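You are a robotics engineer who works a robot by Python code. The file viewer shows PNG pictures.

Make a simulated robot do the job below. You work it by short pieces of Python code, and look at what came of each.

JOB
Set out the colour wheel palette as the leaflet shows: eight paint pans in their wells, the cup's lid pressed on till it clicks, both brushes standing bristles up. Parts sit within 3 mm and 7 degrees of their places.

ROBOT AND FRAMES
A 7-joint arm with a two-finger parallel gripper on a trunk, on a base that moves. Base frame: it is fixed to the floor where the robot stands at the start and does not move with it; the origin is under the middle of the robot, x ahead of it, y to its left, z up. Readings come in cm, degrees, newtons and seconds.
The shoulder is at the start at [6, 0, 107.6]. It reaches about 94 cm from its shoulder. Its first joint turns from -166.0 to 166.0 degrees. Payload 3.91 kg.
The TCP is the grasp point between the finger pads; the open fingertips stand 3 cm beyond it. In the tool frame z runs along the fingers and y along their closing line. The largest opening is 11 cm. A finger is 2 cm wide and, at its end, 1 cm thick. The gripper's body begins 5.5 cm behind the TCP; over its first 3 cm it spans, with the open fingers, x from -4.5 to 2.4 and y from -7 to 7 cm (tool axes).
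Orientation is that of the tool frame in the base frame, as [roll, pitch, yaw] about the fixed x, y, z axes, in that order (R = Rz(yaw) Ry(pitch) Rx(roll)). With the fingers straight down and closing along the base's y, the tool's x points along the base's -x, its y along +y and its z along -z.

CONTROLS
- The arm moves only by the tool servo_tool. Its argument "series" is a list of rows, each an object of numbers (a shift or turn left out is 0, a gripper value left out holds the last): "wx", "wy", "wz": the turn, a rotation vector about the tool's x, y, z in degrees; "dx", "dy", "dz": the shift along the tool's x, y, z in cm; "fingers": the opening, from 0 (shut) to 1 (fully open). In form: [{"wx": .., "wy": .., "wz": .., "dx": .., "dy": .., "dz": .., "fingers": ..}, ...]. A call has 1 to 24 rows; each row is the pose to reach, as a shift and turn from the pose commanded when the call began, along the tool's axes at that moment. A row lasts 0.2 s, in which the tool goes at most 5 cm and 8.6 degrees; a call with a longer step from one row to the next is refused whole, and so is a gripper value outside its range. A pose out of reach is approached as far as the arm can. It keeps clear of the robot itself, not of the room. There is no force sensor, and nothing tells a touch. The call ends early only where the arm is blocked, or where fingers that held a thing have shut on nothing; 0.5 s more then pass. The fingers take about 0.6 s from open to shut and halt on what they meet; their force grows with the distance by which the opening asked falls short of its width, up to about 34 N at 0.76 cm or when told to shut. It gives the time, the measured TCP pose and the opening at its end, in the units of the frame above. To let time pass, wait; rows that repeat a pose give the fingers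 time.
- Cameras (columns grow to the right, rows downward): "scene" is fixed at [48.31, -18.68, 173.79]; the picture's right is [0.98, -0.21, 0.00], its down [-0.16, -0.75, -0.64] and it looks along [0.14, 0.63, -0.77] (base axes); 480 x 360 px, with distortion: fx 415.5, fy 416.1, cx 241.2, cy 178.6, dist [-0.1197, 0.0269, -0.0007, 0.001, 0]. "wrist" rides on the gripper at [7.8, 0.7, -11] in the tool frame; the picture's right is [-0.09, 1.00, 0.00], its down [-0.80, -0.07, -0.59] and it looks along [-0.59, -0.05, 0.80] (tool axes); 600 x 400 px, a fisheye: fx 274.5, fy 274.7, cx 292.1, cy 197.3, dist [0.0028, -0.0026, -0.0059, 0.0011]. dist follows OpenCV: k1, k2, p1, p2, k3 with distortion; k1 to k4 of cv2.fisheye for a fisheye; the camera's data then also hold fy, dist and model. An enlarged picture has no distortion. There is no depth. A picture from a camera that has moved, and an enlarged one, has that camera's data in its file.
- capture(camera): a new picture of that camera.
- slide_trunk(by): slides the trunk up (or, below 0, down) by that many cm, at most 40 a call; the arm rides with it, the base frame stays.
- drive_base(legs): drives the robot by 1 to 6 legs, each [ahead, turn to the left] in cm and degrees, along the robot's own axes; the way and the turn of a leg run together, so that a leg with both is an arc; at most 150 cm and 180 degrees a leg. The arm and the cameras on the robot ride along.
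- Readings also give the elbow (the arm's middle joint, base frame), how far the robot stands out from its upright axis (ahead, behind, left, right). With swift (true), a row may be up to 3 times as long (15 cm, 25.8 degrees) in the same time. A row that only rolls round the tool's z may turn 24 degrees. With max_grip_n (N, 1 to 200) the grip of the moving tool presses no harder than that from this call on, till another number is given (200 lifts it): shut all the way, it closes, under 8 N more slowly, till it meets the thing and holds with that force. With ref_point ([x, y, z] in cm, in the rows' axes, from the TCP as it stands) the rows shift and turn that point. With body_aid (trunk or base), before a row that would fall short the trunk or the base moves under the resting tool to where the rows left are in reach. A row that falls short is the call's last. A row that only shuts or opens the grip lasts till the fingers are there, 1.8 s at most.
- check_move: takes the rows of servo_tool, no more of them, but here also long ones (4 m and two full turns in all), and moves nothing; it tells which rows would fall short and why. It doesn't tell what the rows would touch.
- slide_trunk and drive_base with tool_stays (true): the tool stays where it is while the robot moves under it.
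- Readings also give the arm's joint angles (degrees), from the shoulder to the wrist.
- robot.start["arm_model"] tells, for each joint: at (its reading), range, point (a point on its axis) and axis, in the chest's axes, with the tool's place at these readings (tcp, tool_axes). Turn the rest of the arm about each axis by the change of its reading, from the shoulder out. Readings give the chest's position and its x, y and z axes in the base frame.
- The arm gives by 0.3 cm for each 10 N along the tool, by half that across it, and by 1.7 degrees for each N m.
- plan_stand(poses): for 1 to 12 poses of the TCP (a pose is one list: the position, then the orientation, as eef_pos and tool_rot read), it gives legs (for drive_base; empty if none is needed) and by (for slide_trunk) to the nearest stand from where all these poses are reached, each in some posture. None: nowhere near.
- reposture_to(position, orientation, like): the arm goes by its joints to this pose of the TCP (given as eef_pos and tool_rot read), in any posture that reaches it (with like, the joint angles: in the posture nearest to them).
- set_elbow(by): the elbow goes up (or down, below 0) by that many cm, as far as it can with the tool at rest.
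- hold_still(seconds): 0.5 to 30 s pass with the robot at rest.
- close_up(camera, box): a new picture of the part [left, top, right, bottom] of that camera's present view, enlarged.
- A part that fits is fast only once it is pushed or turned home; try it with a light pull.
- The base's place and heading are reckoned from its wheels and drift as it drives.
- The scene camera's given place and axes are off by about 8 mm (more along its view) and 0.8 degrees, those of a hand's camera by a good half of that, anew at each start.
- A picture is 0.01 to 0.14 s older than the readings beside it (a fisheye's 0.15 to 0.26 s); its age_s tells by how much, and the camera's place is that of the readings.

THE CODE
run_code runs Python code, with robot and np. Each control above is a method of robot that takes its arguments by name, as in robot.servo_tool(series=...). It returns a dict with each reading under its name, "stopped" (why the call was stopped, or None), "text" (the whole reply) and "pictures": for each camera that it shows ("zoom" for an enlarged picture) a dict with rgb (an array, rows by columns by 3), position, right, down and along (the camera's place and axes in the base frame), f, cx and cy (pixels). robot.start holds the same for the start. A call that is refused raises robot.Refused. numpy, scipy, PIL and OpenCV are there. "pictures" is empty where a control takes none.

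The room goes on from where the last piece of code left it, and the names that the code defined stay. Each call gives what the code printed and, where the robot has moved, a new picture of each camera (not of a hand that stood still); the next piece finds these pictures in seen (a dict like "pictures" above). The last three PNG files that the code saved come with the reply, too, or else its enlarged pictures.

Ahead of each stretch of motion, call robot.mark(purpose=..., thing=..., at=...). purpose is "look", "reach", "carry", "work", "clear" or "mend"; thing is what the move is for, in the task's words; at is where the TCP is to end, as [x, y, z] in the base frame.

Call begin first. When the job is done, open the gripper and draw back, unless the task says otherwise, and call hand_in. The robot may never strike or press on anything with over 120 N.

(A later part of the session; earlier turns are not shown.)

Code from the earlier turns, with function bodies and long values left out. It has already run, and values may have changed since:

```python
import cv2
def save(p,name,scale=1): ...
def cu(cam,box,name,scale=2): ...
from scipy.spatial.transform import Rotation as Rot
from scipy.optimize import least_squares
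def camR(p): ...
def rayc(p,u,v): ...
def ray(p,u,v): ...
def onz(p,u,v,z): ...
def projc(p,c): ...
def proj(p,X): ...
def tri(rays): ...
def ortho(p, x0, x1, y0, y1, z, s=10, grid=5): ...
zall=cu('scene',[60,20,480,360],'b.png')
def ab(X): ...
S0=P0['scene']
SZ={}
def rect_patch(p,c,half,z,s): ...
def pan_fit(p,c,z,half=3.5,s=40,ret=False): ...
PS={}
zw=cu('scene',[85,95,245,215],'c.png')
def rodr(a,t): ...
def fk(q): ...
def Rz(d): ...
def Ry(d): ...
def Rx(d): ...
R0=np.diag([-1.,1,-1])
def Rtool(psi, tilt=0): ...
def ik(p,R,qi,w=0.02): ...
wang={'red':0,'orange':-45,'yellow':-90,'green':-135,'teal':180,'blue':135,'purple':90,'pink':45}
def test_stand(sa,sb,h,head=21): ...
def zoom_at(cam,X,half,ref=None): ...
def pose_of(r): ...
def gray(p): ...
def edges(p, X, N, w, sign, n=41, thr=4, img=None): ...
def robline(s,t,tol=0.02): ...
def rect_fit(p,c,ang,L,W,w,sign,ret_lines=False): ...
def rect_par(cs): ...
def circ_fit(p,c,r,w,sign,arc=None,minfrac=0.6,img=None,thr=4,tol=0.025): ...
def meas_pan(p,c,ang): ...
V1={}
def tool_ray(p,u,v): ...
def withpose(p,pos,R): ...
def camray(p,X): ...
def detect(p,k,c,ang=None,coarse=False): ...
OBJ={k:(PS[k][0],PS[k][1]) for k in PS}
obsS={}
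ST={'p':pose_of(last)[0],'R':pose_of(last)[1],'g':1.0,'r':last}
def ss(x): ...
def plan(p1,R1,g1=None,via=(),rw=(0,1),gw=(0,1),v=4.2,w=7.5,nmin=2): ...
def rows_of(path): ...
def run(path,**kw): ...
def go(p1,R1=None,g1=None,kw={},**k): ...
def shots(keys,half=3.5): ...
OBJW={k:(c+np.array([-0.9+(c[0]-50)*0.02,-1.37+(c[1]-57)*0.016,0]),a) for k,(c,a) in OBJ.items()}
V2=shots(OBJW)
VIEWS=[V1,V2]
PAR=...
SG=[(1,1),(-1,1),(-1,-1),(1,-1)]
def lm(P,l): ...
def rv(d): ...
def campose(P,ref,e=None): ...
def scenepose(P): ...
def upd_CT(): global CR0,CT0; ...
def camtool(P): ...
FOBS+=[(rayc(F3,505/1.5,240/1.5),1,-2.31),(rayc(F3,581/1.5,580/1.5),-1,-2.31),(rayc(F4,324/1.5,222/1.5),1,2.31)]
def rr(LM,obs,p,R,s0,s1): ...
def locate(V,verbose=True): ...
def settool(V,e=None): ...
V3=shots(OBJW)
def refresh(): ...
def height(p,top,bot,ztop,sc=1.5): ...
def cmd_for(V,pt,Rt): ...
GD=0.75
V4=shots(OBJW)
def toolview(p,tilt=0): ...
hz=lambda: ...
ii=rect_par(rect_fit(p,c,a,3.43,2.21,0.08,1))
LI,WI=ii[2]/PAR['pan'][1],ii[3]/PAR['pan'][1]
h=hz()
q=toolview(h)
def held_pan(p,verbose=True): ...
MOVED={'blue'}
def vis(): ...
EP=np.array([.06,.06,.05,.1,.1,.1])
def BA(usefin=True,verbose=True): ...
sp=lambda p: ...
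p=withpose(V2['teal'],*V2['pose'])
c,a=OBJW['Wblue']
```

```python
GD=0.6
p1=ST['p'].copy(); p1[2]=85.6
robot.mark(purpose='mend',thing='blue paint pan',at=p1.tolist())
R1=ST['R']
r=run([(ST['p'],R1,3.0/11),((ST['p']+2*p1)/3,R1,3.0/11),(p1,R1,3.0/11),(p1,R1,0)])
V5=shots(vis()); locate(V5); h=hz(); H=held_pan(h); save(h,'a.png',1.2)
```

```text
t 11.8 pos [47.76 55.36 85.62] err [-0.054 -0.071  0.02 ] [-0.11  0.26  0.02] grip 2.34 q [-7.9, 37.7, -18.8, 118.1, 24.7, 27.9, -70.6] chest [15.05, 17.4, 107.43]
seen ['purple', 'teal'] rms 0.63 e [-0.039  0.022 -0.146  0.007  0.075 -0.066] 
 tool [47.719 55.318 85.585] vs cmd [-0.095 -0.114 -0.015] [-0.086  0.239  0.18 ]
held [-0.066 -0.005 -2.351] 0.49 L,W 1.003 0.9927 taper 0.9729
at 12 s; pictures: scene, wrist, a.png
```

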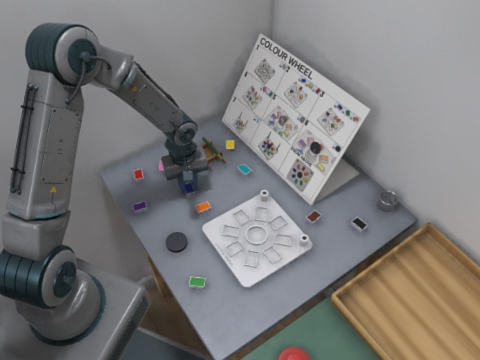

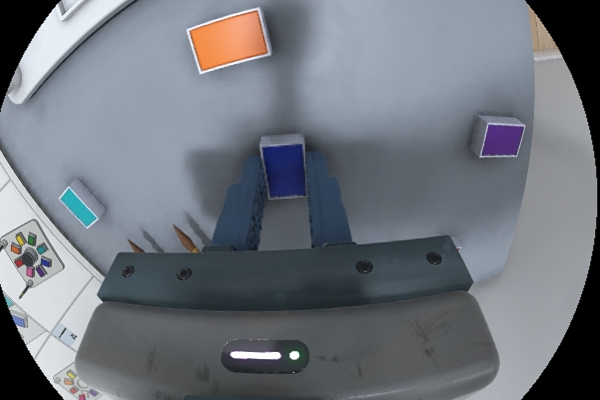

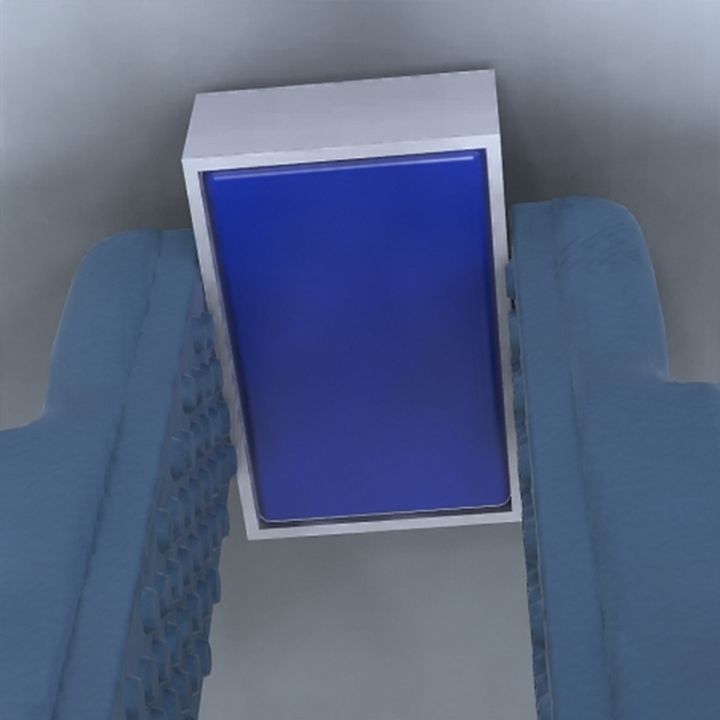

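```python
EP=np.array([.08,.08,.07,.1,.1,.1]); VIEWS.append(V5)
from scipy.interpolate import BSpline
def plan(p1,R1,g1=None,via=(),rw=(0,1),gw=(0,1),v=4.4,w=7.8,nmin=2,start=None,tail=(0.6,0.22,0.03),head=(0.45,)):
    p0,Ra,g0=start or (ST['p'],ST['R'],ST['g']); g1=g0 if g1 is None else g1
    ctrl=np.array([p0,*via,p1],float); s=np.linspace(0,1,601)
    k=min(3,len(ctrl)-1); kn=np.r_[[0]*k,np.linspace(0,1,len(ctrl)-k+1),[1]*k]; spl=BSpline(kn,ctrl,k)
    rvv=Rot.from_matrix(Ra.T@R1).as_rotvec()
    fr=lambda s:(s if rw==(0,1) else ss((s-rw[0])/(rw[1]-rw[0])))
    cost=np.maximum(np.linalg.norm(np.diff(spl(s),axis=0),axis=1)/v,np.diff(fr(s))*np.degrees(np.linalg.norm(rvv))/w)+1e-9
    cum=np.r_[0,np.cumsum(cost)]; n=max(0,int(np.ceil(cum[-1]-sum(tail)-sum(head))))
    vel=np.r_[head,np.ones(n),tail]; tt=np.cumsum(vel)/vel.sum()*cum[-1]
    return [(spl(si),Ra@Rot.from_rotvec(rvv*fr(si)).as_matrix(),g0+(g1-g0)*np.clip((si-gw[0])/(gw[1]-gw[0]),0,1)) for si in np.interp(tt,cum,s)]
def tool_for(H,c,a):
    """tool pose that puts the held pan's top centre at c with heading a"""
    psi=a-H[1]; return c-Rz(psi)@H[0], Rtool(psi)
c,a=OBJW['Wblue']; seat=c+[0,0,0.7]
tgt,Rt=cmd_for(V5,*tool_for(H,seat+[0,0,1.2],a))
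robot.mark(purpose='carry',thing='blue paint pan',at=(tgt-[0,0,1.2]).tolist())
r=go(tgt,Rt,via=[ST['p']+[0,0,6],tgt+[0,0,3.5]],rw=(0.08,0.92))
V6=shots(vis()); locate(V6); h=hz(); H=held_pan(h)
import time; time.sleep(0.6)
V7=shots(vis()); locate(V7)
save(V7['Wblue'],'a.png',1.5)
```

```text
t 14.4 pos [56.4  39.22 87.73] err [ 0.033  0.052 -0.041] [-0.02 -0.16 -0.11] grip 2.29 q [27.5, 31.2, -5.4, 123.4, 6.9, 25.4, -138.4] chest [15.05, 17.4, 107.5]
seen ['Wgreen', 'centre', 'green', 'sockL', 'teal', 'yellow'] rms 0.58 e [ 0.066 -0.157 -0.047  0.013  0.053  0.058] 
 tool [56.444 39.11  87.756] vs cmd [ 0.078 -0.058 -0.014] [-0.013 -0.155 -0.008]
held [-0.065 -0.007 -2.353] 0.38 L,W 1.003 0.9929 taper 0.979
seen ['Wgreen', 'centre', 'green', 'sockL', 'teal', 'yellow'] rms 0.58 e [ 0.065 -0.157 -0.047  0.013  0.052  0.058] 
 tool [56.444 39.11  87.756] vs cmd [ 0.078 -0.058 -0.014] [-0.013 -0.155 -0.008]
at 14 s; pictures: scene, wrist, a.png
```

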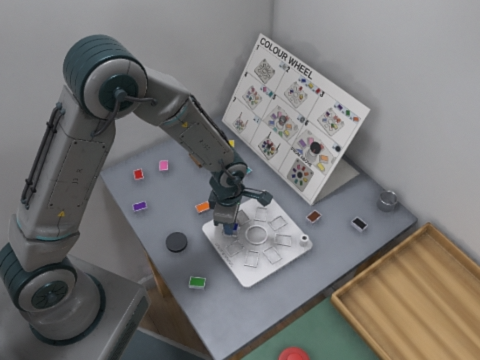

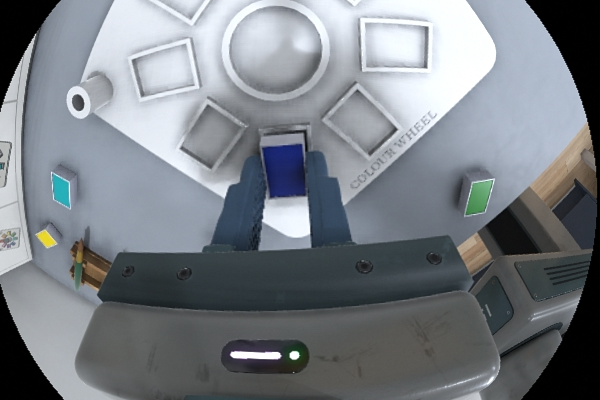

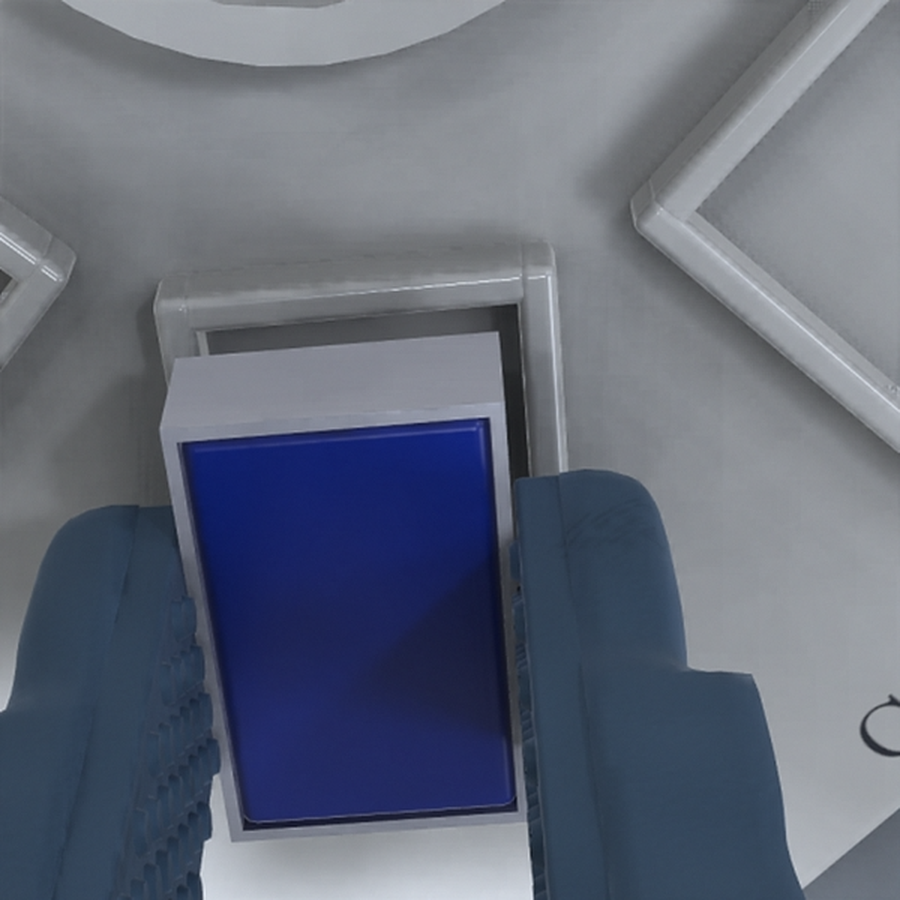

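```python
VIEWS.append(V7); BA(); PL,PW=PAR['pan'][1:]; H=held_pan(h)
def rect3(c,a,L,W): return np.array([c+Rz(a)@[sx*L/2,sy*W/2,0] for sx,sy in SG])
def overlay(p,polys,name,sc=1.5):
    im=cv2.resize(p['rgb'],None,fx=sc,fy=sc,interpolation=cv2.INTER_CUBIC)
    for X,col in polys:
        uv=(proj(p,X)+0.5)*sc-0.5; cv2.polylines(im,[np.round(uv*16).astype(np.int32)],True,col,1,cv2.LINE_AA,4)
    if name: save(im,name)
    return im
def pan_now(V,H):
    pt,Rt=V['tool']; M=Rt@R0.T; d=M@Rz(H[1])[:,0]; return pt+M@H[0],np.degrees(np.arctan2(d[1],d[0]))
def check_well(V,H,k,name='a.png'):
    c,a=OBJW['W'+k]; pc,pa=pan_now(V,H); print('pan minus well (well axes)',Rz(-a)@(pc-c),round((pa-a+90)%180-90,2))
    p=withpose(V['W'+k],*V['pose'])
    overlay(p,[(rect3(c,a,3.76,2.56),(0,255,0)),(rect3(pc,pa,3.6,2.4),(255,255,0)),(rect3(np.r_[pc[:2],c[2]],pa,3.6,2.4),(255,0,0))],name)
    return p
p=check_well(V7,H,'blue'); c,a=OBJW['Wblue']
print([Rz(-a)@(onz(p,u/1.5,v/1.5,c[2])-c) for u,v in [(197,331),(521,304)]])
```

```text
rms [0.62, 0.24, 0.23, 0.2, 0.24, 0.22, 0.3, 0.47, 0.44, 0.24]
cam [ 0.441 -0.405 -0.077 -0.1   -0.017 -0.16 ] +- [0.021 0.031 0.062 0.063 0.073 0.064]
scene [-0.608  1.412 -0.894 -0.317  0.466  0.352] +- [0.145 0.156 0.171 0.025 0.033 0.099]
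pan [83.367  3.603  2.406] +- [0.089 0.009 0.006]
pal [62.447 36.443 21.672] +- [0.058 0.061 0.101]
geo [ 6.688 83.617 83.9    8.39   8.379 85.768] +- [0.016 0.09  0.092 0.022 0.02  0.086]
fin [0.961 2.969 0.058] +- [0.007 0.04  0.015]
e 0 [-0.099 -0.163 -0.02  -0.008  0.01  -0.083]
e 1 [-0.064 -0.2    0.429 -0.083 -0.069 -0.642]
e 2 [ 0.065  0.025  0.502 -0.056  0.041  0.05 ]
e 3 [ 0.021  0.042  0.082  0.001 -0.047  0.041]
e 4 [-0.028  0.05  -0.07   0.02   0.059 -0.057]
e 5 [ 0.014 -0.079  0.025  0.02   0.017  0.069]
held [-0.094 -0.003 -2.304] 0.38 L,W 1.0031 0.9927 taper 0.9791
pan minus well (well axes) [-0.141 -0.133  1.879] -0.32
[array([-1.866, -1.242,  0.   ]), array([-1.847,  1.259,  0.   ])]
at 14 s; pictures: a.png
```

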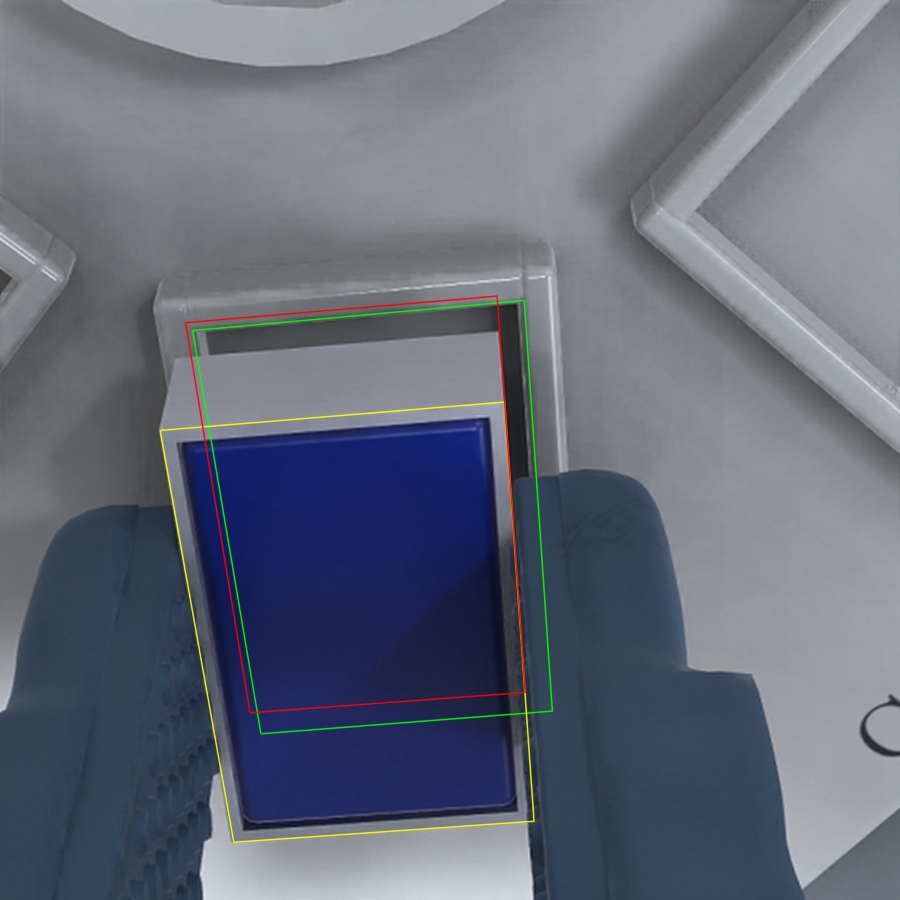

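```python
def to_well(V,H,k,dz,**kw):
    c,a=OBJW['W'+k]; pa=pan_now(V,H)[1]; a=pa+((a-pa+90)%180-90)
    return cmd_for(V,*tool_for(H,c+[0,0,0.7+dz],a))
p1,R1=to_well(V7,H,'blue',0.66)
r=go(p1,R1)
V8=shots(vis()); locate(V8); H=held_pan(hz()); p=check_well(V8,H,'blue')
```

```text
t 15.6 pos [56.19 39.07 87.21] err [-0.003 -0.04  -0.042] [ 0.14  0.19 -0.23] grip 2.29 q [27.9, 32.0, -5.0, 123.4, 6.9, 25.1, -138.8] chest [15.06, 17.36, 107.5]
seen ['centre', 'green', 'sockL', 'teal', 'yellow'] rms 0.63 e [-0.019  0.172  0.101 -0.218  0.002  0.233] 
 tool [56.152 39.179 87.178] vs cmd [-0.041  0.069 -0.075] [-0.16   0.167  0.021]
held [-0.095 -0.004 -2.303] 0.44 L,W 1.0032 0.993 taper 0.9748
pan minus well (well axes) [ 0.092 -0.012  1.257] 0.12
at 16 s; pictures: scene, wrist, a.png
```

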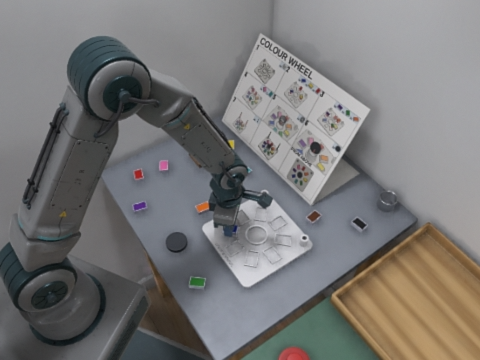

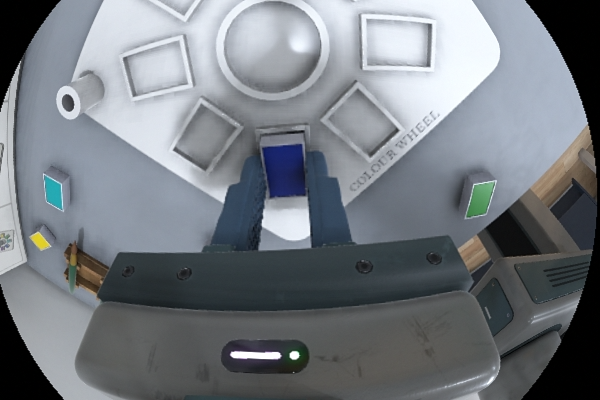

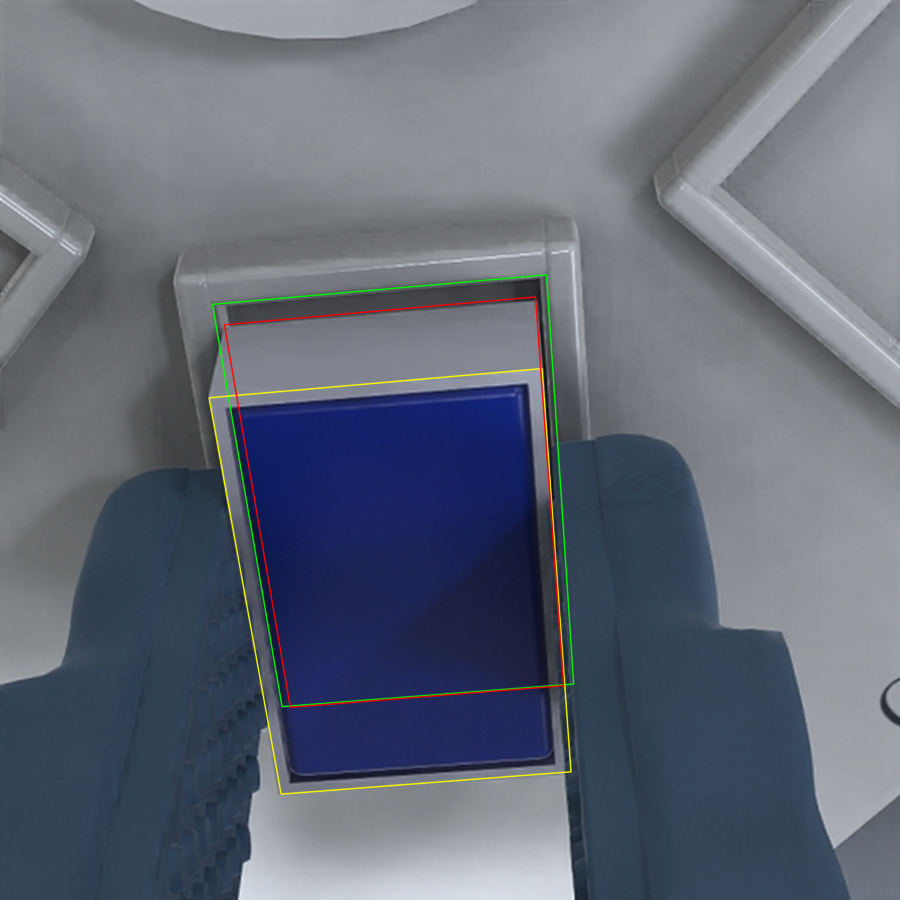

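```python
p1,R1=to_well(V8,H,'blue',0.04)
r=go(p1,R1,via=[np.r_[p1[:2],ST['p'][2]]]*2,head=(0.3,0.6))
V9=shots(vis()); locate(V9); H=held_pan(hz()); p=check_well(V9,H,'blue')
```

```text
t 16.6 pos [56.14 39.12 86.76] err [-0.119  0.063  0.025] [-0.15 -0.06 -0.11] grip 2.29 q [27.7, 32.5, -5.2, 123.5, 6.7, 24.1, -138.5] chest [15.04, 17.37, 107.51]
seen ['centre', 'green', 'sockL', 'teal', 'yellow'] rms 0.59 e [-0.24  -0.01  -0.057 -0.089  0.05  -0.085] 
 tool [56.2   39.104 86.84 ] vs cmd [-0.059  0.047  0.105] [-0.197  0.035 -0.082]
held [-0.095 -0.003 -2.303] 0.37 L,W 1.003 0.9927 taper 0.9796
pan minus well (well axes) [0.002 0.028 0.92 ] -0.17
at 17 s; pictures: scene, wrist, a.png
```

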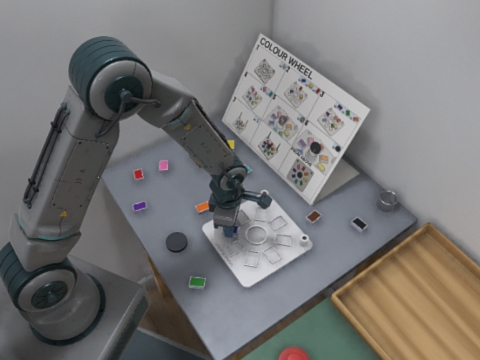

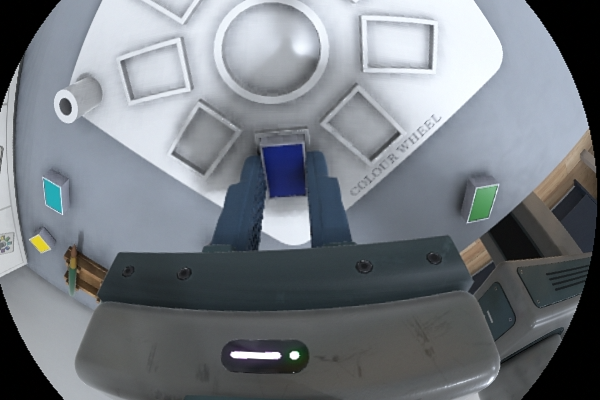

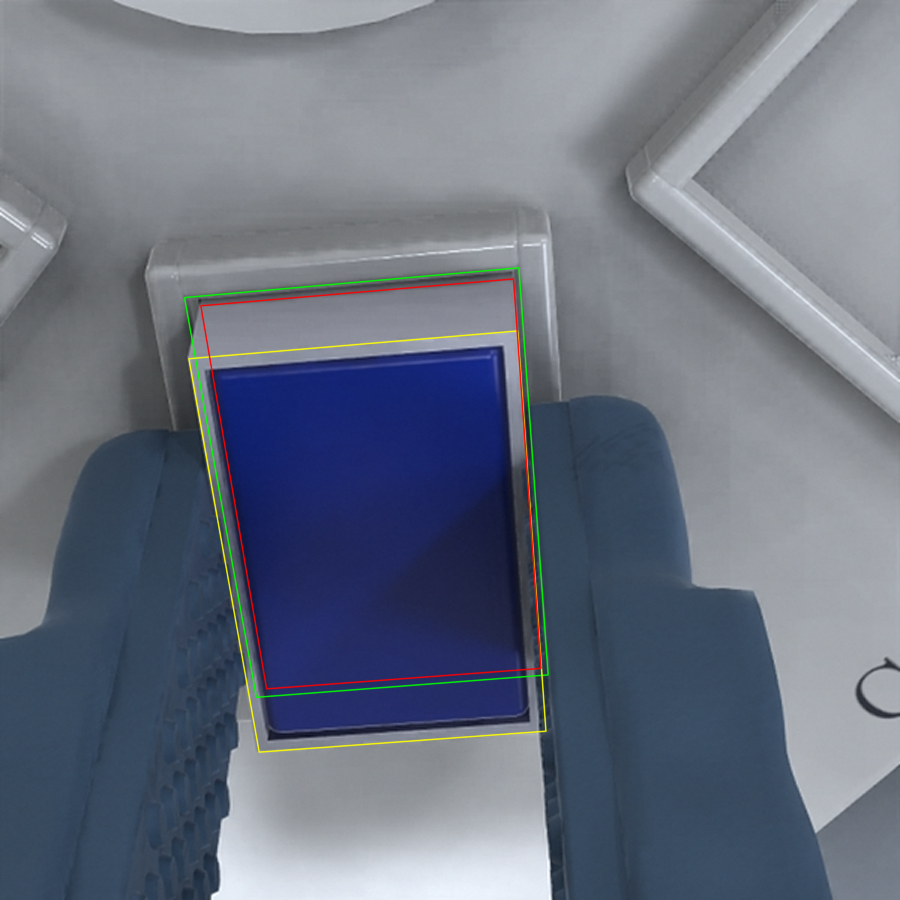

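```python
ZT=PAR['pan'][0]-1.2; Sc=sp(S0)
th=np.radians(21.7); A=np.array([np.cos(th),np.sin(th),0]); B=np.array([-np.sin(th),np.cos(th),0])
za=sp(zall)
LBL,LBR=onz(za,398/2,216/2,ZT),onz(za,578/2,384/2,ZT); ld=(LBL-LBR)/np.linalg.norm(LBL-LBR); ln=np.cross(ld,[0,0,1])
o,d=ray(za,697/2,193/2); LTR=o+d*((LBR-o)@ld)/(d@ld); print(LBL,LBR,LTR,ln,(LTR-LBR)@ln)
print('yellow to leaflet',(LBR-OBJW['yellow'][0])@ln,'teal',(LBR-OBJW['teal'][0])@ln)
print('table left edge',[ab(onz(sp(zw),u/2,v/2,ZT)) for u,v in [(95,467),(820,130)]],'red',ab(OBJW['red'][0]),'pink',ab(OBJW['pink'][0]))
GOPEN=3.7/11
def release_and_reach(k,nxt,psi,down=0.1,up=7):
    robot.mark(purpose='clear',thing=k+' paint pan',at=(ST['p']+[0,0,3]).tolist())
    p=ST['p']-[0,0,down]; run([(p,ST['R'],ST['g']),(p,ST['R'],3.2/11)] if down else [(p,ST['R'],3.2/11)])
    c,a=OBJW[nxt]; a=psi+((a-psi+90)%180-90)
    robot.mark(purpose='reach',thing=nxt+' paint pan',at=(c+[0,0,3-GD]).tolist())
    tgt=c+[0,0,4.5]
    go(tgt,Rtool(a),GOPEN,via=[ST['p']+[0,0,up],tgt+[0,0,up]],rw=(0.1,0.85),gw=(0.2,0.6))
    V=shots(vis()); locate(V); return V
assert (LBR-OBJW['yellow'][0])@ln>4
V=release_and_reach('blue','yellow',80,up=9)
save(zoom_at('scene',OBJ['Wblue'][0],9,S0),'a.png',2); save(zoom_at('scene',OBJ['yellow'][0]+[0,0,4],14,S0),'b.png',2)
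```

```text
[61.697 81.608 82.167] [79.517 43.439 82.167] [ 92.876  49.676 108.089] [ 0.906  0.423 -0.   ] 14.742626676203392
yellow to leaflet 4.912495598675685 teal 7.410557110831266
table left edge [array([46.033, 54.026, 82.167]), array([88.54 , 54.889, 82.167])] red [55.214 46.18  83.367] pink [62.808 45.095 83.367]
t 17.4 pos [56.18 38.99 86.52] err [-0.079 -0.067 -0.115] [-0.15 -0.06 -0.11] grip 3.21 q [27.8, 32.7, -5.1, 123.5, 6.7, 23.8, -138.5] chest [15.05, 17.39, 107.5]
t 20.7 pos [62.05 69.28 87.76] err [-0.01   0.062 -0.107] [-0.03  0.41 -0.11] grip 3.51 q [-3.6, 58.0, -23.0, 70.1, 23.7, 56.7, -47.3] chest [15.06, 17.38, 107.51]
seen ['teal', 'yellow'] rms 0.58 e [-0.091 -0.005  0.153 -0.105 -0.013  0.064] 
 tool [61.848 69.305 87.894] vs cmd [-0.212  0.087  0.027] [-0.104  0.368 -0.155]
at 21 s; pictures: scene, wrist, a.png, b.png
```

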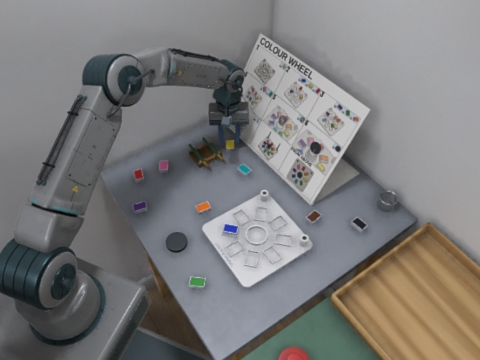

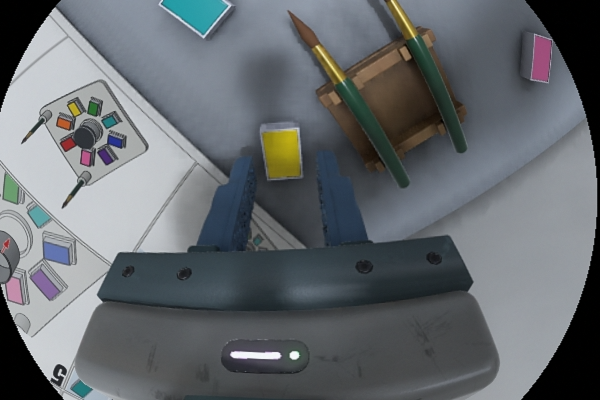

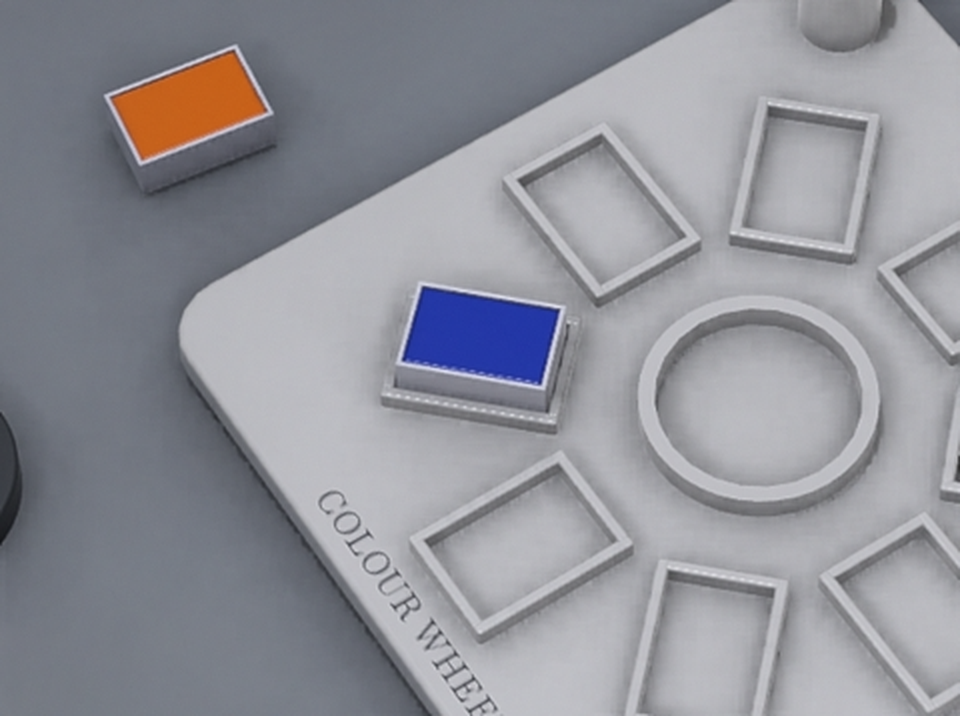

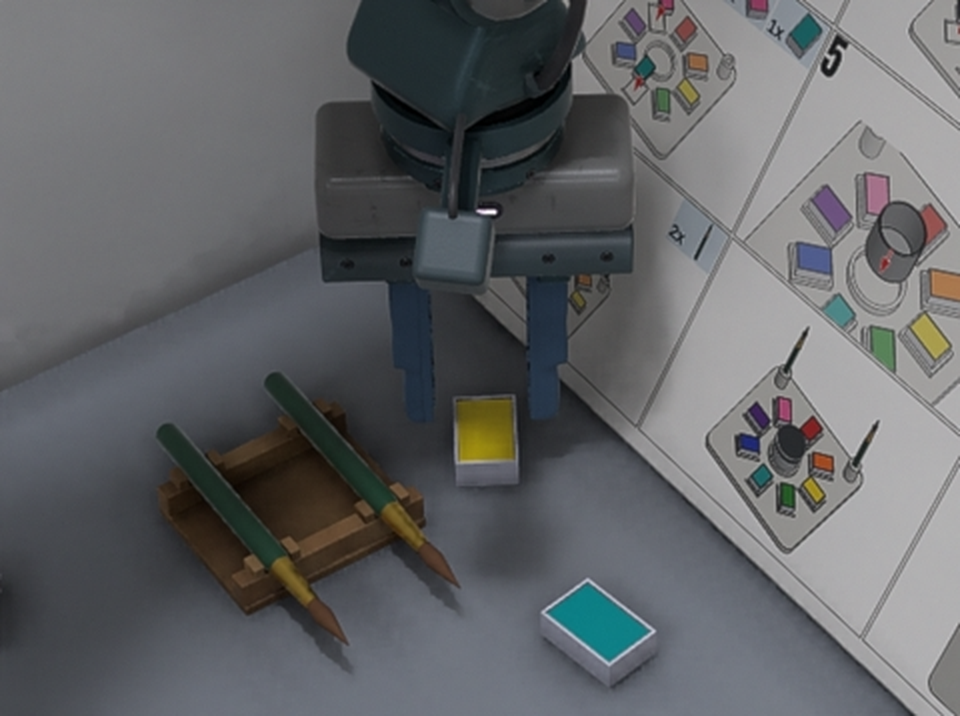

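```python
VY=V; VY['brush']=zoom_at('wrist',[54.5,66.5,84],8,V['ref']); VIEWS.append(V)
def detect(p,k,c,ang=None):
    if k in PS:
        cs=meas_pan(p,c,ang)
        if cs is None: return {}
        _,_,L,W=rect_par(cs)
        if abs(L/W-1.5)>0.03 or np.linalg.norm(cs.mean(0)-c)>0.8: return {}
        return {(k,i):cs[i] for i in range(4)}
    if k[0]=='W':
        o=rect_fit(p,c,ang,4.22,3.03,0.15,-1); n=rect_fit(p,c,ang,3.73,2.53,0.15,1)
        if o is None or n is None: return {}
        a,b=rect_par(o),rect_par(n)
        if np.linalg.norm(a[0]-b[0])>0.02 or abs(a[2]-b[2]-0.48)>0.06 or abs(a[3]-b[3]-0.48)>0.06: return {}
        return {(k,0):(a[0]+b[0])/2}
    if k[:4]=='sock':
        f=circ_fit(p,c,0.55,0.4,1,minfrac=0.5)
        if f is None: return {}
        f=circ_fit(p,f[0],f[1],0.15,1,minfrac=0.8)
        return {} if f is None or abs(f[1]-0.55)>0.04 else {(k,0):f[0]}
    if k=='centre':
        a=circ_fit(p,c,2.84,0.25,-1,minfrac=0.4); b=circ_fit(p,c,2.44,0.25,1,minfrac=0.4)
        if a is None or b is None or np.linalg.norm(a[0]-b[0])>0.04: return {}
        return {(k,0):(a[0]+b[0])/2}
    return {}
def pick_carry(V,k,psiw,up=7,up2=5,vias=None):
    c,a=OBJW[k]; pa=pan_now(V,(np.zeros(3),0))[1]; a=pa+((a-pa+90)%180-90)
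    p1,R1=cmd_for(V,c+[0,0,3-GD],Rtool(a))
    r=run(plan(p1,R1,via=[p1+[0,0,1.2]],v=1.6,tail=(0.7,0.25))+[(p1,R1,0.0)])
    MOVED.add(k)
    assert 2.1<r['grip_width']<2.55
    H=held_pan(hz()); assert -2.6<H[0][2]<-2.15
    c,a=OBJW['W'+k]; a=psiw+((a-psiw+90)%180-90)
    tgt,Rt=tool_for(H,c+[0,0,0.7+0.95],a)
    robot.mark(purpose='carry',thing=k+' paint pan',at=(tgt-[0,0,0.95]).tolist())
    go(tgt,Rt,via=vias or [ST['p']+[0,0,up],tgt+[0,0,up2]],rw=(0.1,0.9),tail=(0.6,0.25,0.07,0.005))
    V=shots(vis()); locate(V); H=held_pan(hz()); check_well(V,H,k); return V,H
V,H=pick_carry(V,'yellow',111,up=8,up2=7)
```

```text
t 22.7 pos [62.27 69.24 85.78] err [-0.002  0.109  0.04 ] [0.06 0.14 0.03] grip 2.35 q [-3.1, 59.7, -22.3, 70.5, 23.8, 53.9, -48.0] chest [15.06, 17.4, 107.51]
held [ 0.066 -0.007 -2.351] -0.42 L,W 1.0018 0.9956 taper 0.9888
t 25.6 pos [64.88 30.15 87.62] err [-0.055 -0.015  0.002] [ 0.15  0.17 -0.2 ] grip 2.35 q [34.5, 37.2, -15.1, 112.0, 17.2, 33.0, -117.3] chest [15.04, 17.49, 107.54]
seen ['brown', 'green', 'sockR'] rms 0.62 e [-0.015  0.038  0.232 -0.007  0.036 -0.054] 
 tool [64.858 30.18  87.828] vs cmd [-0.077  0.015  0.21 ] [ 0.178  0.172 -0.196]
held [ 0.064 -0.005 -2.353] -0.35 L,W 1.0023 0.9945 taper 0.99
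pan minus well (well axes) [-0.05  -0.072  1.858] -0.13
at 26 s; pictures: scene, wrist, a.png
```

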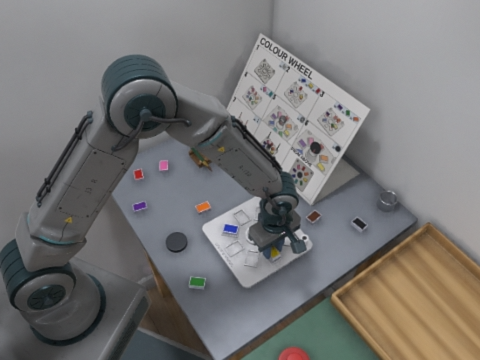

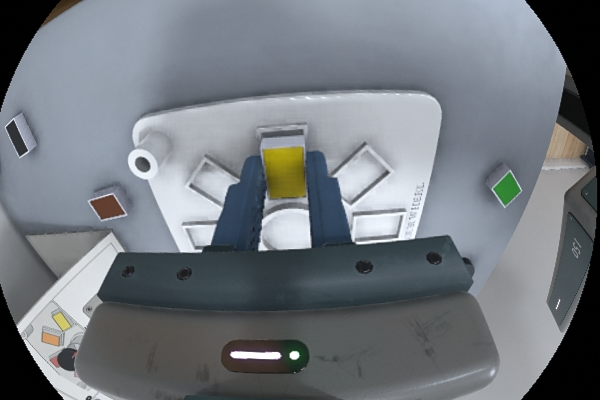

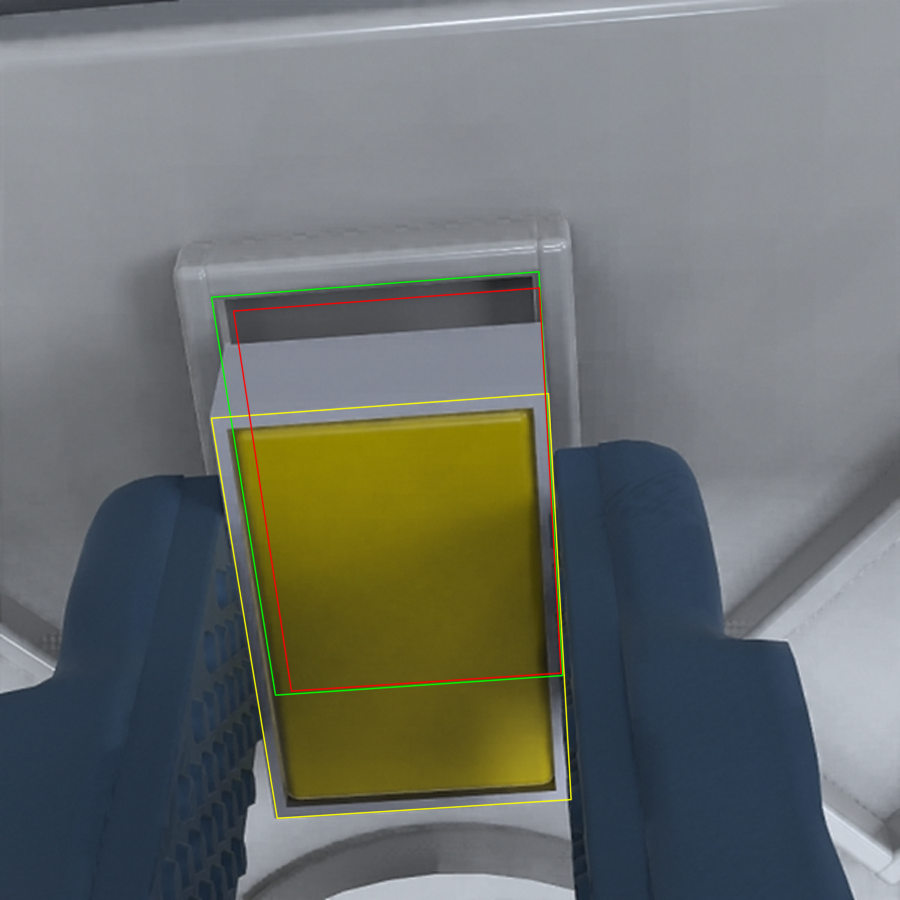

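```python
VIEWS.append(V)
def offs(V,H,k):
    c,a=OBJW['W'+k]; return Rz(-a)@(pan_now(V,H)[0]-c)
def look_well(k):
    V=shots(vis()); locate(V); H=held_pan(hz()); check_well(V,H,k); return V,H
def insert(V,H,k):
    o=offs(V,H,k)
    if o[2]>1.62 or max(abs(o[:2]))>0.1:
        p1,R1=to_well(V,H,k,0.65); go(p1,R1,head=(1,),tail=(0.4,0.02))
        V,H=look_well(k); o=offs(V,H,k)
        if max(abs(o[:2]))>0.13: print('too far off'); return V,H
    p1,R1=to_well(V,H,k,0.03)
    go(p1,R1,via=[np.r_[p1[:2],ST['p'][2]]]*2,head=(0.3,0.6,1),tail=(0.6,0.05))
    return look_well(k)
V,H=insert(V,H,'yellow')
```

```text
t 26.4 pos [64.99 30.25 87.14] err [-0.023  0.098  0.029] [ 0.36  0.25 -0.32] grip 2.35 q [34.8, 37.9, -14.8, 112.0, 17.4, 32.3, -117.4] chest [15.05, 17.49, 107.54]
seen ['brown', 'green', 'sockR'] rms 0.56 e [-0.129  0.027  0.155  0.001 -0.069 -0.018] 
 tool [64.884 30.194 87.164] vs cmd [-0.129  0.043  0.054] [ 0.337  0.227 -0.305]
held [ 0.064 -0.006 -2.352] -0.41 L,W 1.0022 0.9946 taper 0.9944
pan minus well (well axes) [-0.051 -0.037  1.196] -0.17
t 27.5 pos [65.03 30.11 86.89] err [-0.034 -0.014  0.245] [-0.02  0.3   0.01] grip 2.35 q [34.6, 38.4, -14.8, 111.6, 17.0, 32.2, -117.5] chest [15.02, 17.48, 107.55]
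seen ['brown', 'green', 'sockR'] rms 0.62 e [-0.198  0.012  0.126 -0.066 -0.028  0.089] 
 tool [64.99  30.194 86.869] vs cmd [-0.074  0.07   0.224] [0.109 0.379 0.036]
held [ 0.065 -0.005 -2.354] -0.35 L,W 1.0024 0.9943 taper 0.9912
pan minus well (well axes) [0.    0.05  0.898] 0.4
at 28 s; pictures: scene, wrist, a.png
```

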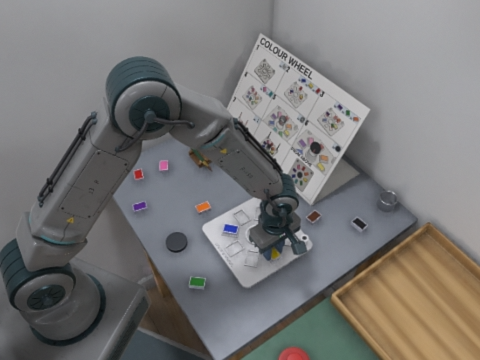

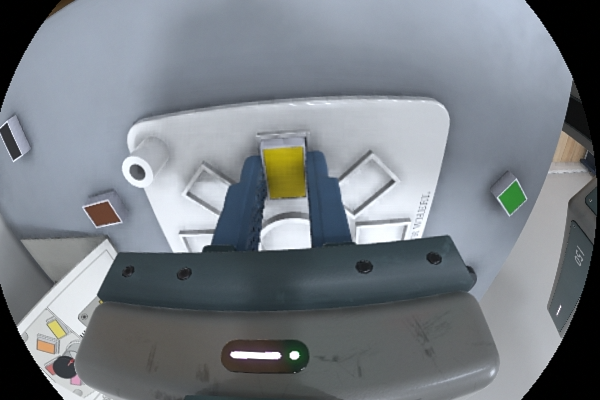

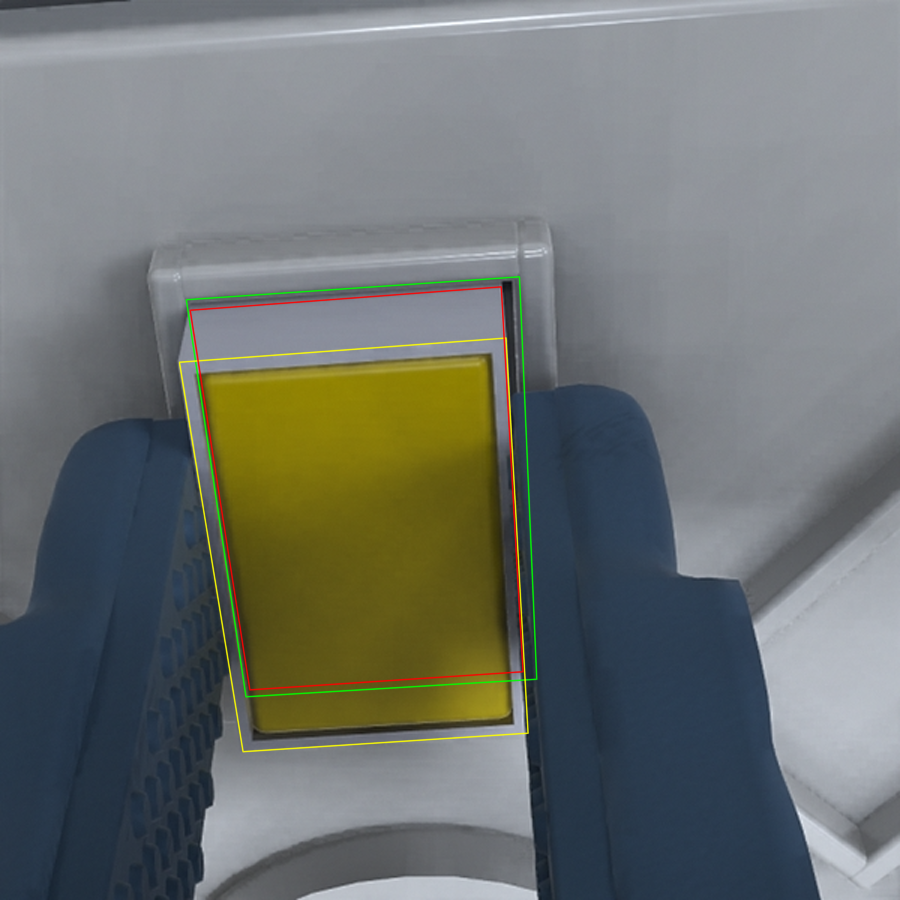

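```python
def seated(keys):
    for k in keys:
        z=sp(zoom_at('scene',OBJ['W'+k][0],8,S0)); c,a=OBJW['W'+k]
        try:
            ce,_,_=pan_fit(z,c+[0,0,0.7],c[2]+0.7)
            cs=rect_fit(z,ce,a,3.6*LI,3.6*WI,0.12,1); c2,a2,L,W=rect_par(cs); print(k,'seated off',c2-(c+[0,0,0.7]),round((a2-a+90)%180-90,2),round(L,3),round(W,3))
        except Exception as ex: print(k,'not measured')
V=release_and_reach('yellow','red',96,down=0,up=7)
seated(['blue','yellow'])
save(zoom_at('scene',OBJ['centre'][0],12,S0),'a.png',2); save(zoom_at('scene',OBJ['red'][0]+[0,0,8],18,S0),'b.png',2)
```

```text
t 28.1 pos [65.07 30.28 86.59] err [ 0.006  0.156 -0.055] [-0.02  0.3   0.01] grip 3.26 q [34.8, 38.6, -14.6, 111.6, 17.1, 32.0, -117.5] chest [15.04, 17.48, 107.53]
t 31.5 pos [34.13 63.26 87.94] err [-0.096 -0.063  0.073] [-0.01  0.1  -0.25] grip 3.54 q [-28.2, 34.3, -18.4, 118.7, 20.9, 30.2, -45.3] chest [15.03, 17.48, 107.61]
seen ['pink'] rms 0.41 e [ 0.018  0.105  0.051  0.031 -0.019  0.043] 
 tool [34.124 63.302 87.955] vs cmd [-0.102 -0.021  0.088] [-0.025  0.116 -0.138]
blue seated off [0.035 0.132 0.   ] -0.31 3.376 2.173
yellow seated off [0.097 0.129 0.   ] 0.24 3.377 2.176
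at 32 s; pictures: scene, wrist, a.png, b.png
```

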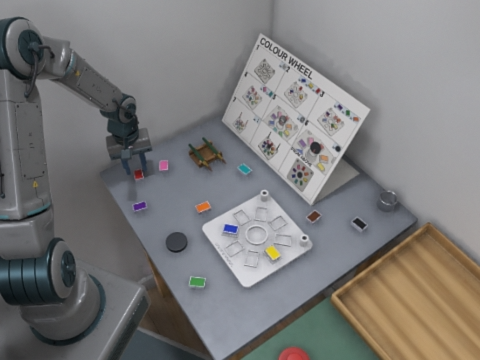

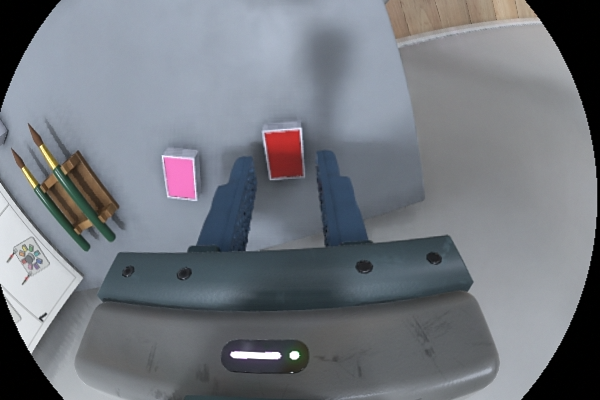

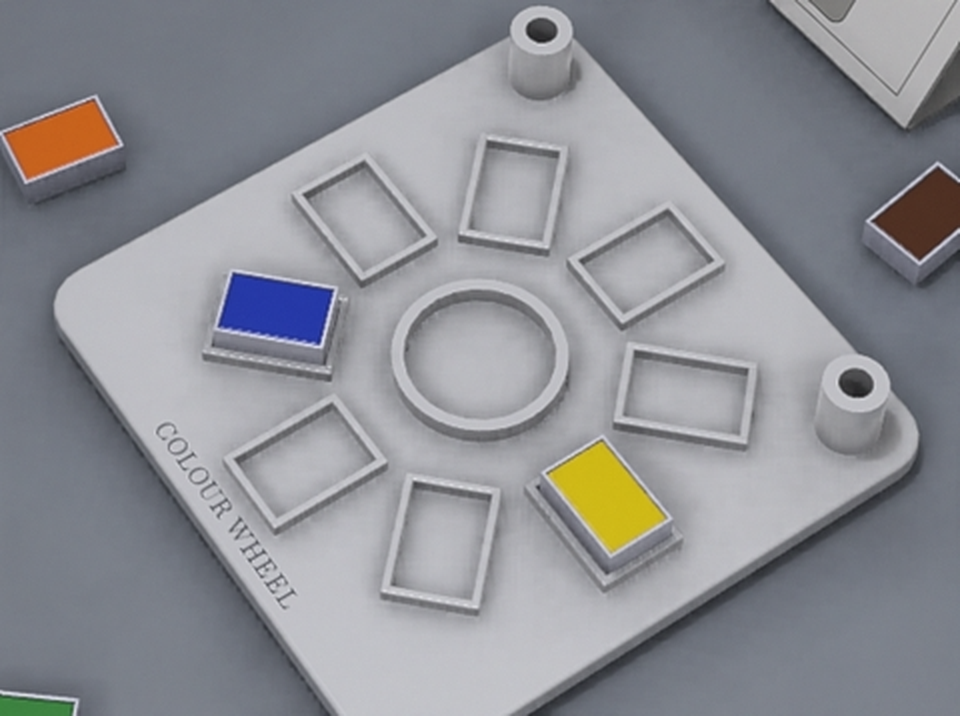

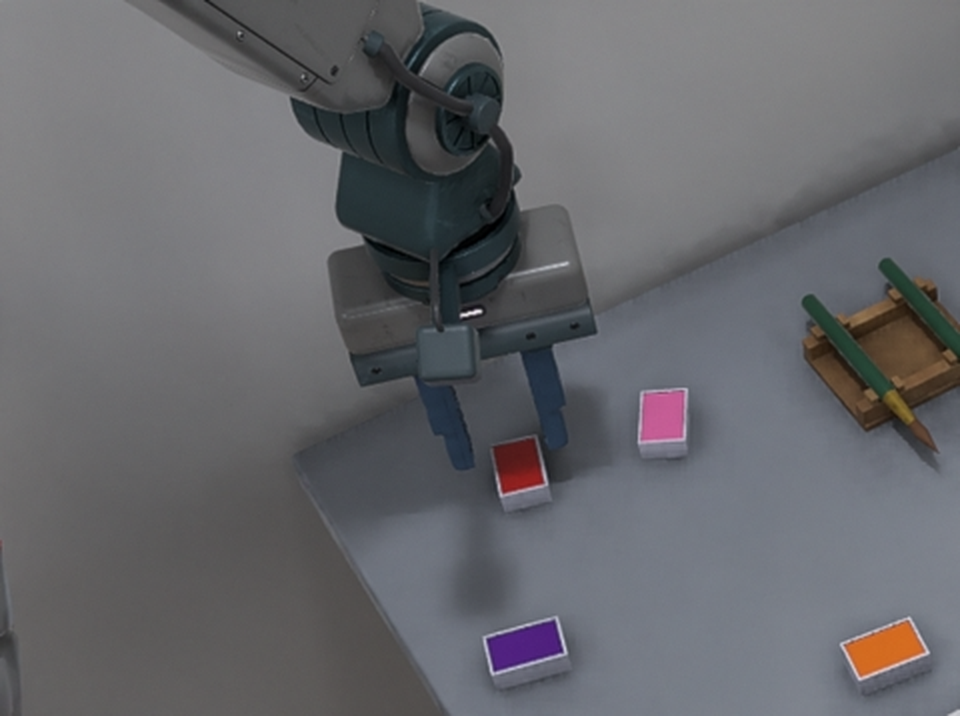

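```python
def meas_pan(p,c,ang):
    for w0 in (0.3,0.5):
        cs=rect_fit(p,c,ang,PL*LI,PL*WI,w0,1)
        if cs is None: continue
        ce,a,L,W=rect_par(cs); cs=rect_fit(p,ce,a,L,W,0.08,1)
        if cs is None: continue
        ce,a,L,W=rect_par(cs)
        if abs(L/W-LI/WI)>0.035: continue
        k=L/(PL*LI); co=rect_fit(p,ce,a,PL*k,PW*k,0.06,-1)
        ci=np.array([cs[i]+Rz(a)@[SG[i][0]*PL*(1-LI)/2,SG[i][1]*(PW-PL*WI)/2,0] for i in range(4)])
        return ci if co is None or abs(co-ci).max()>0.04 else (ci+co)/2
    return None
locate(V); VIEWS.append(V)
save(V2['yellow']['rgb'][150:350,250:520],'b.png',3)
SEAT=0.9
def to_well(V,H,k,dz):
    c,a=OBJW['W'+k]; pa=pan_now(V,H)[1]; a=pa+((a-pa+90)%180-90)
    return cmd_for(V,*tool_for(H,c+[0,0,SEAT+dz],a))
def pick_carry(V,k,psiw,up=7,up2=5,vias=None):
    c,a=OBJW[k]; pa=pan_now(V,(np.zeros(3),0))[1]; a=pa+((a-pa+90)%180-90)
    p1,R1=cmd_for(V,c+[0,0,3-GD],Rtool(a))
    r=run(plan(p1,R1,via=[p1+[0,0,1.2]],v=1.6,tail=(0.7,0.25))+[(p1,R1,0.0)])
    MOVED.add(k)
    assert 2.1<r['grip_width']<2.55
    H=held_pan(hz()); assert -2.6<H[0][2]<-2.1
    c,a=OBJW['W'+k]; a=psiw+((a-psiw+90)%180-90)
    tgt,Rt=tool_for(H,c+[0,0,SEAT+0.8],a)
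    robot.mark(purpose='carry',thing=k+' paint pan',at=(tgt-[0,0,0.8]).tolist())
    go(tgt,Rt,via=vias or [ST['p']+[0,0,up],tgt+[0,0,up2]],rw=(0.1,0.9),tail=(0.6,0.25,0.07,0.005))
    return look_well(k)
def insert(V,H,k):
    o=offs(V,H,k)
    if max(abs(o[:2]))>0.13:
        p1,R1=to_well(V,H,k,0.62); go(p1,R1,head=(1,),tail=(0.3,0.02))
        V,H=look_well(k); o=offs(V,H,k)
        if max(abs(o[:2]))>0.15: print('too far off'); return V,H
    p1,R1=to_well(V,H,k,0.0)
    go(p1,R1,via=[np.r_[p1[:2],ST['p'][2]]]*2,head=(0.4,0.8,1),tail=(0.6,0.05))
    return look_well(k)
V,H=pick_carry(V,'red',21,up=7,up2=7)
```

```text
seen ['pink', 'red'] rms 0.34 e [0.027 0.118 0.04  0.036 0.005 0.017] 
 tool [34.132 63.315 87.944] vs cmd [-0.094 -0.008  0.077] [-0.019  0.139 -0.164]
t 33.4 pos [34.2  63.45 85.67] err [-0.12  0.12 -0.02] [-0.12  0.13 -0.12] grip 2.33 q [-26.5, 37.2, -16.4, 118.4, 22.0, 27.4, -46.6] chest [15.03, 17.49, 107.61]
held [-0.053 -0.004 -2.377] 0.28 L,W 1.0024 0.9943 taper 0.972
t 37.1 pos [68.72 39.09 87.79] err [0.01  0.154 0.096] [-0.11  0.28  0.1 ] grip 2.31 q [13.0, 47.7, -34.8, 99.4, 36.6, 45.0, -31.3] chest [15.04, 17.48, 107.6]
seen ['centre', 'sockL', 'sockR', 'teal'] rms 0.78 e [-0.262 -0.023  0.029 -0.133 -0.071  0.05 ] 
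 tool [68.596 38.95  87.725] vs cmd [-0.114  0.014  0.031] [-0.232  0.012 -0.084]
held [-0.058 -0.002 -2.373] 0.23 L,W 1.0023 0.9946 taper 0.9773
pan minus well (well axes) [-0.109  0.049  1.736] -0.13
at 37 s; pictures: scene, wrist, b.png, a.png
```

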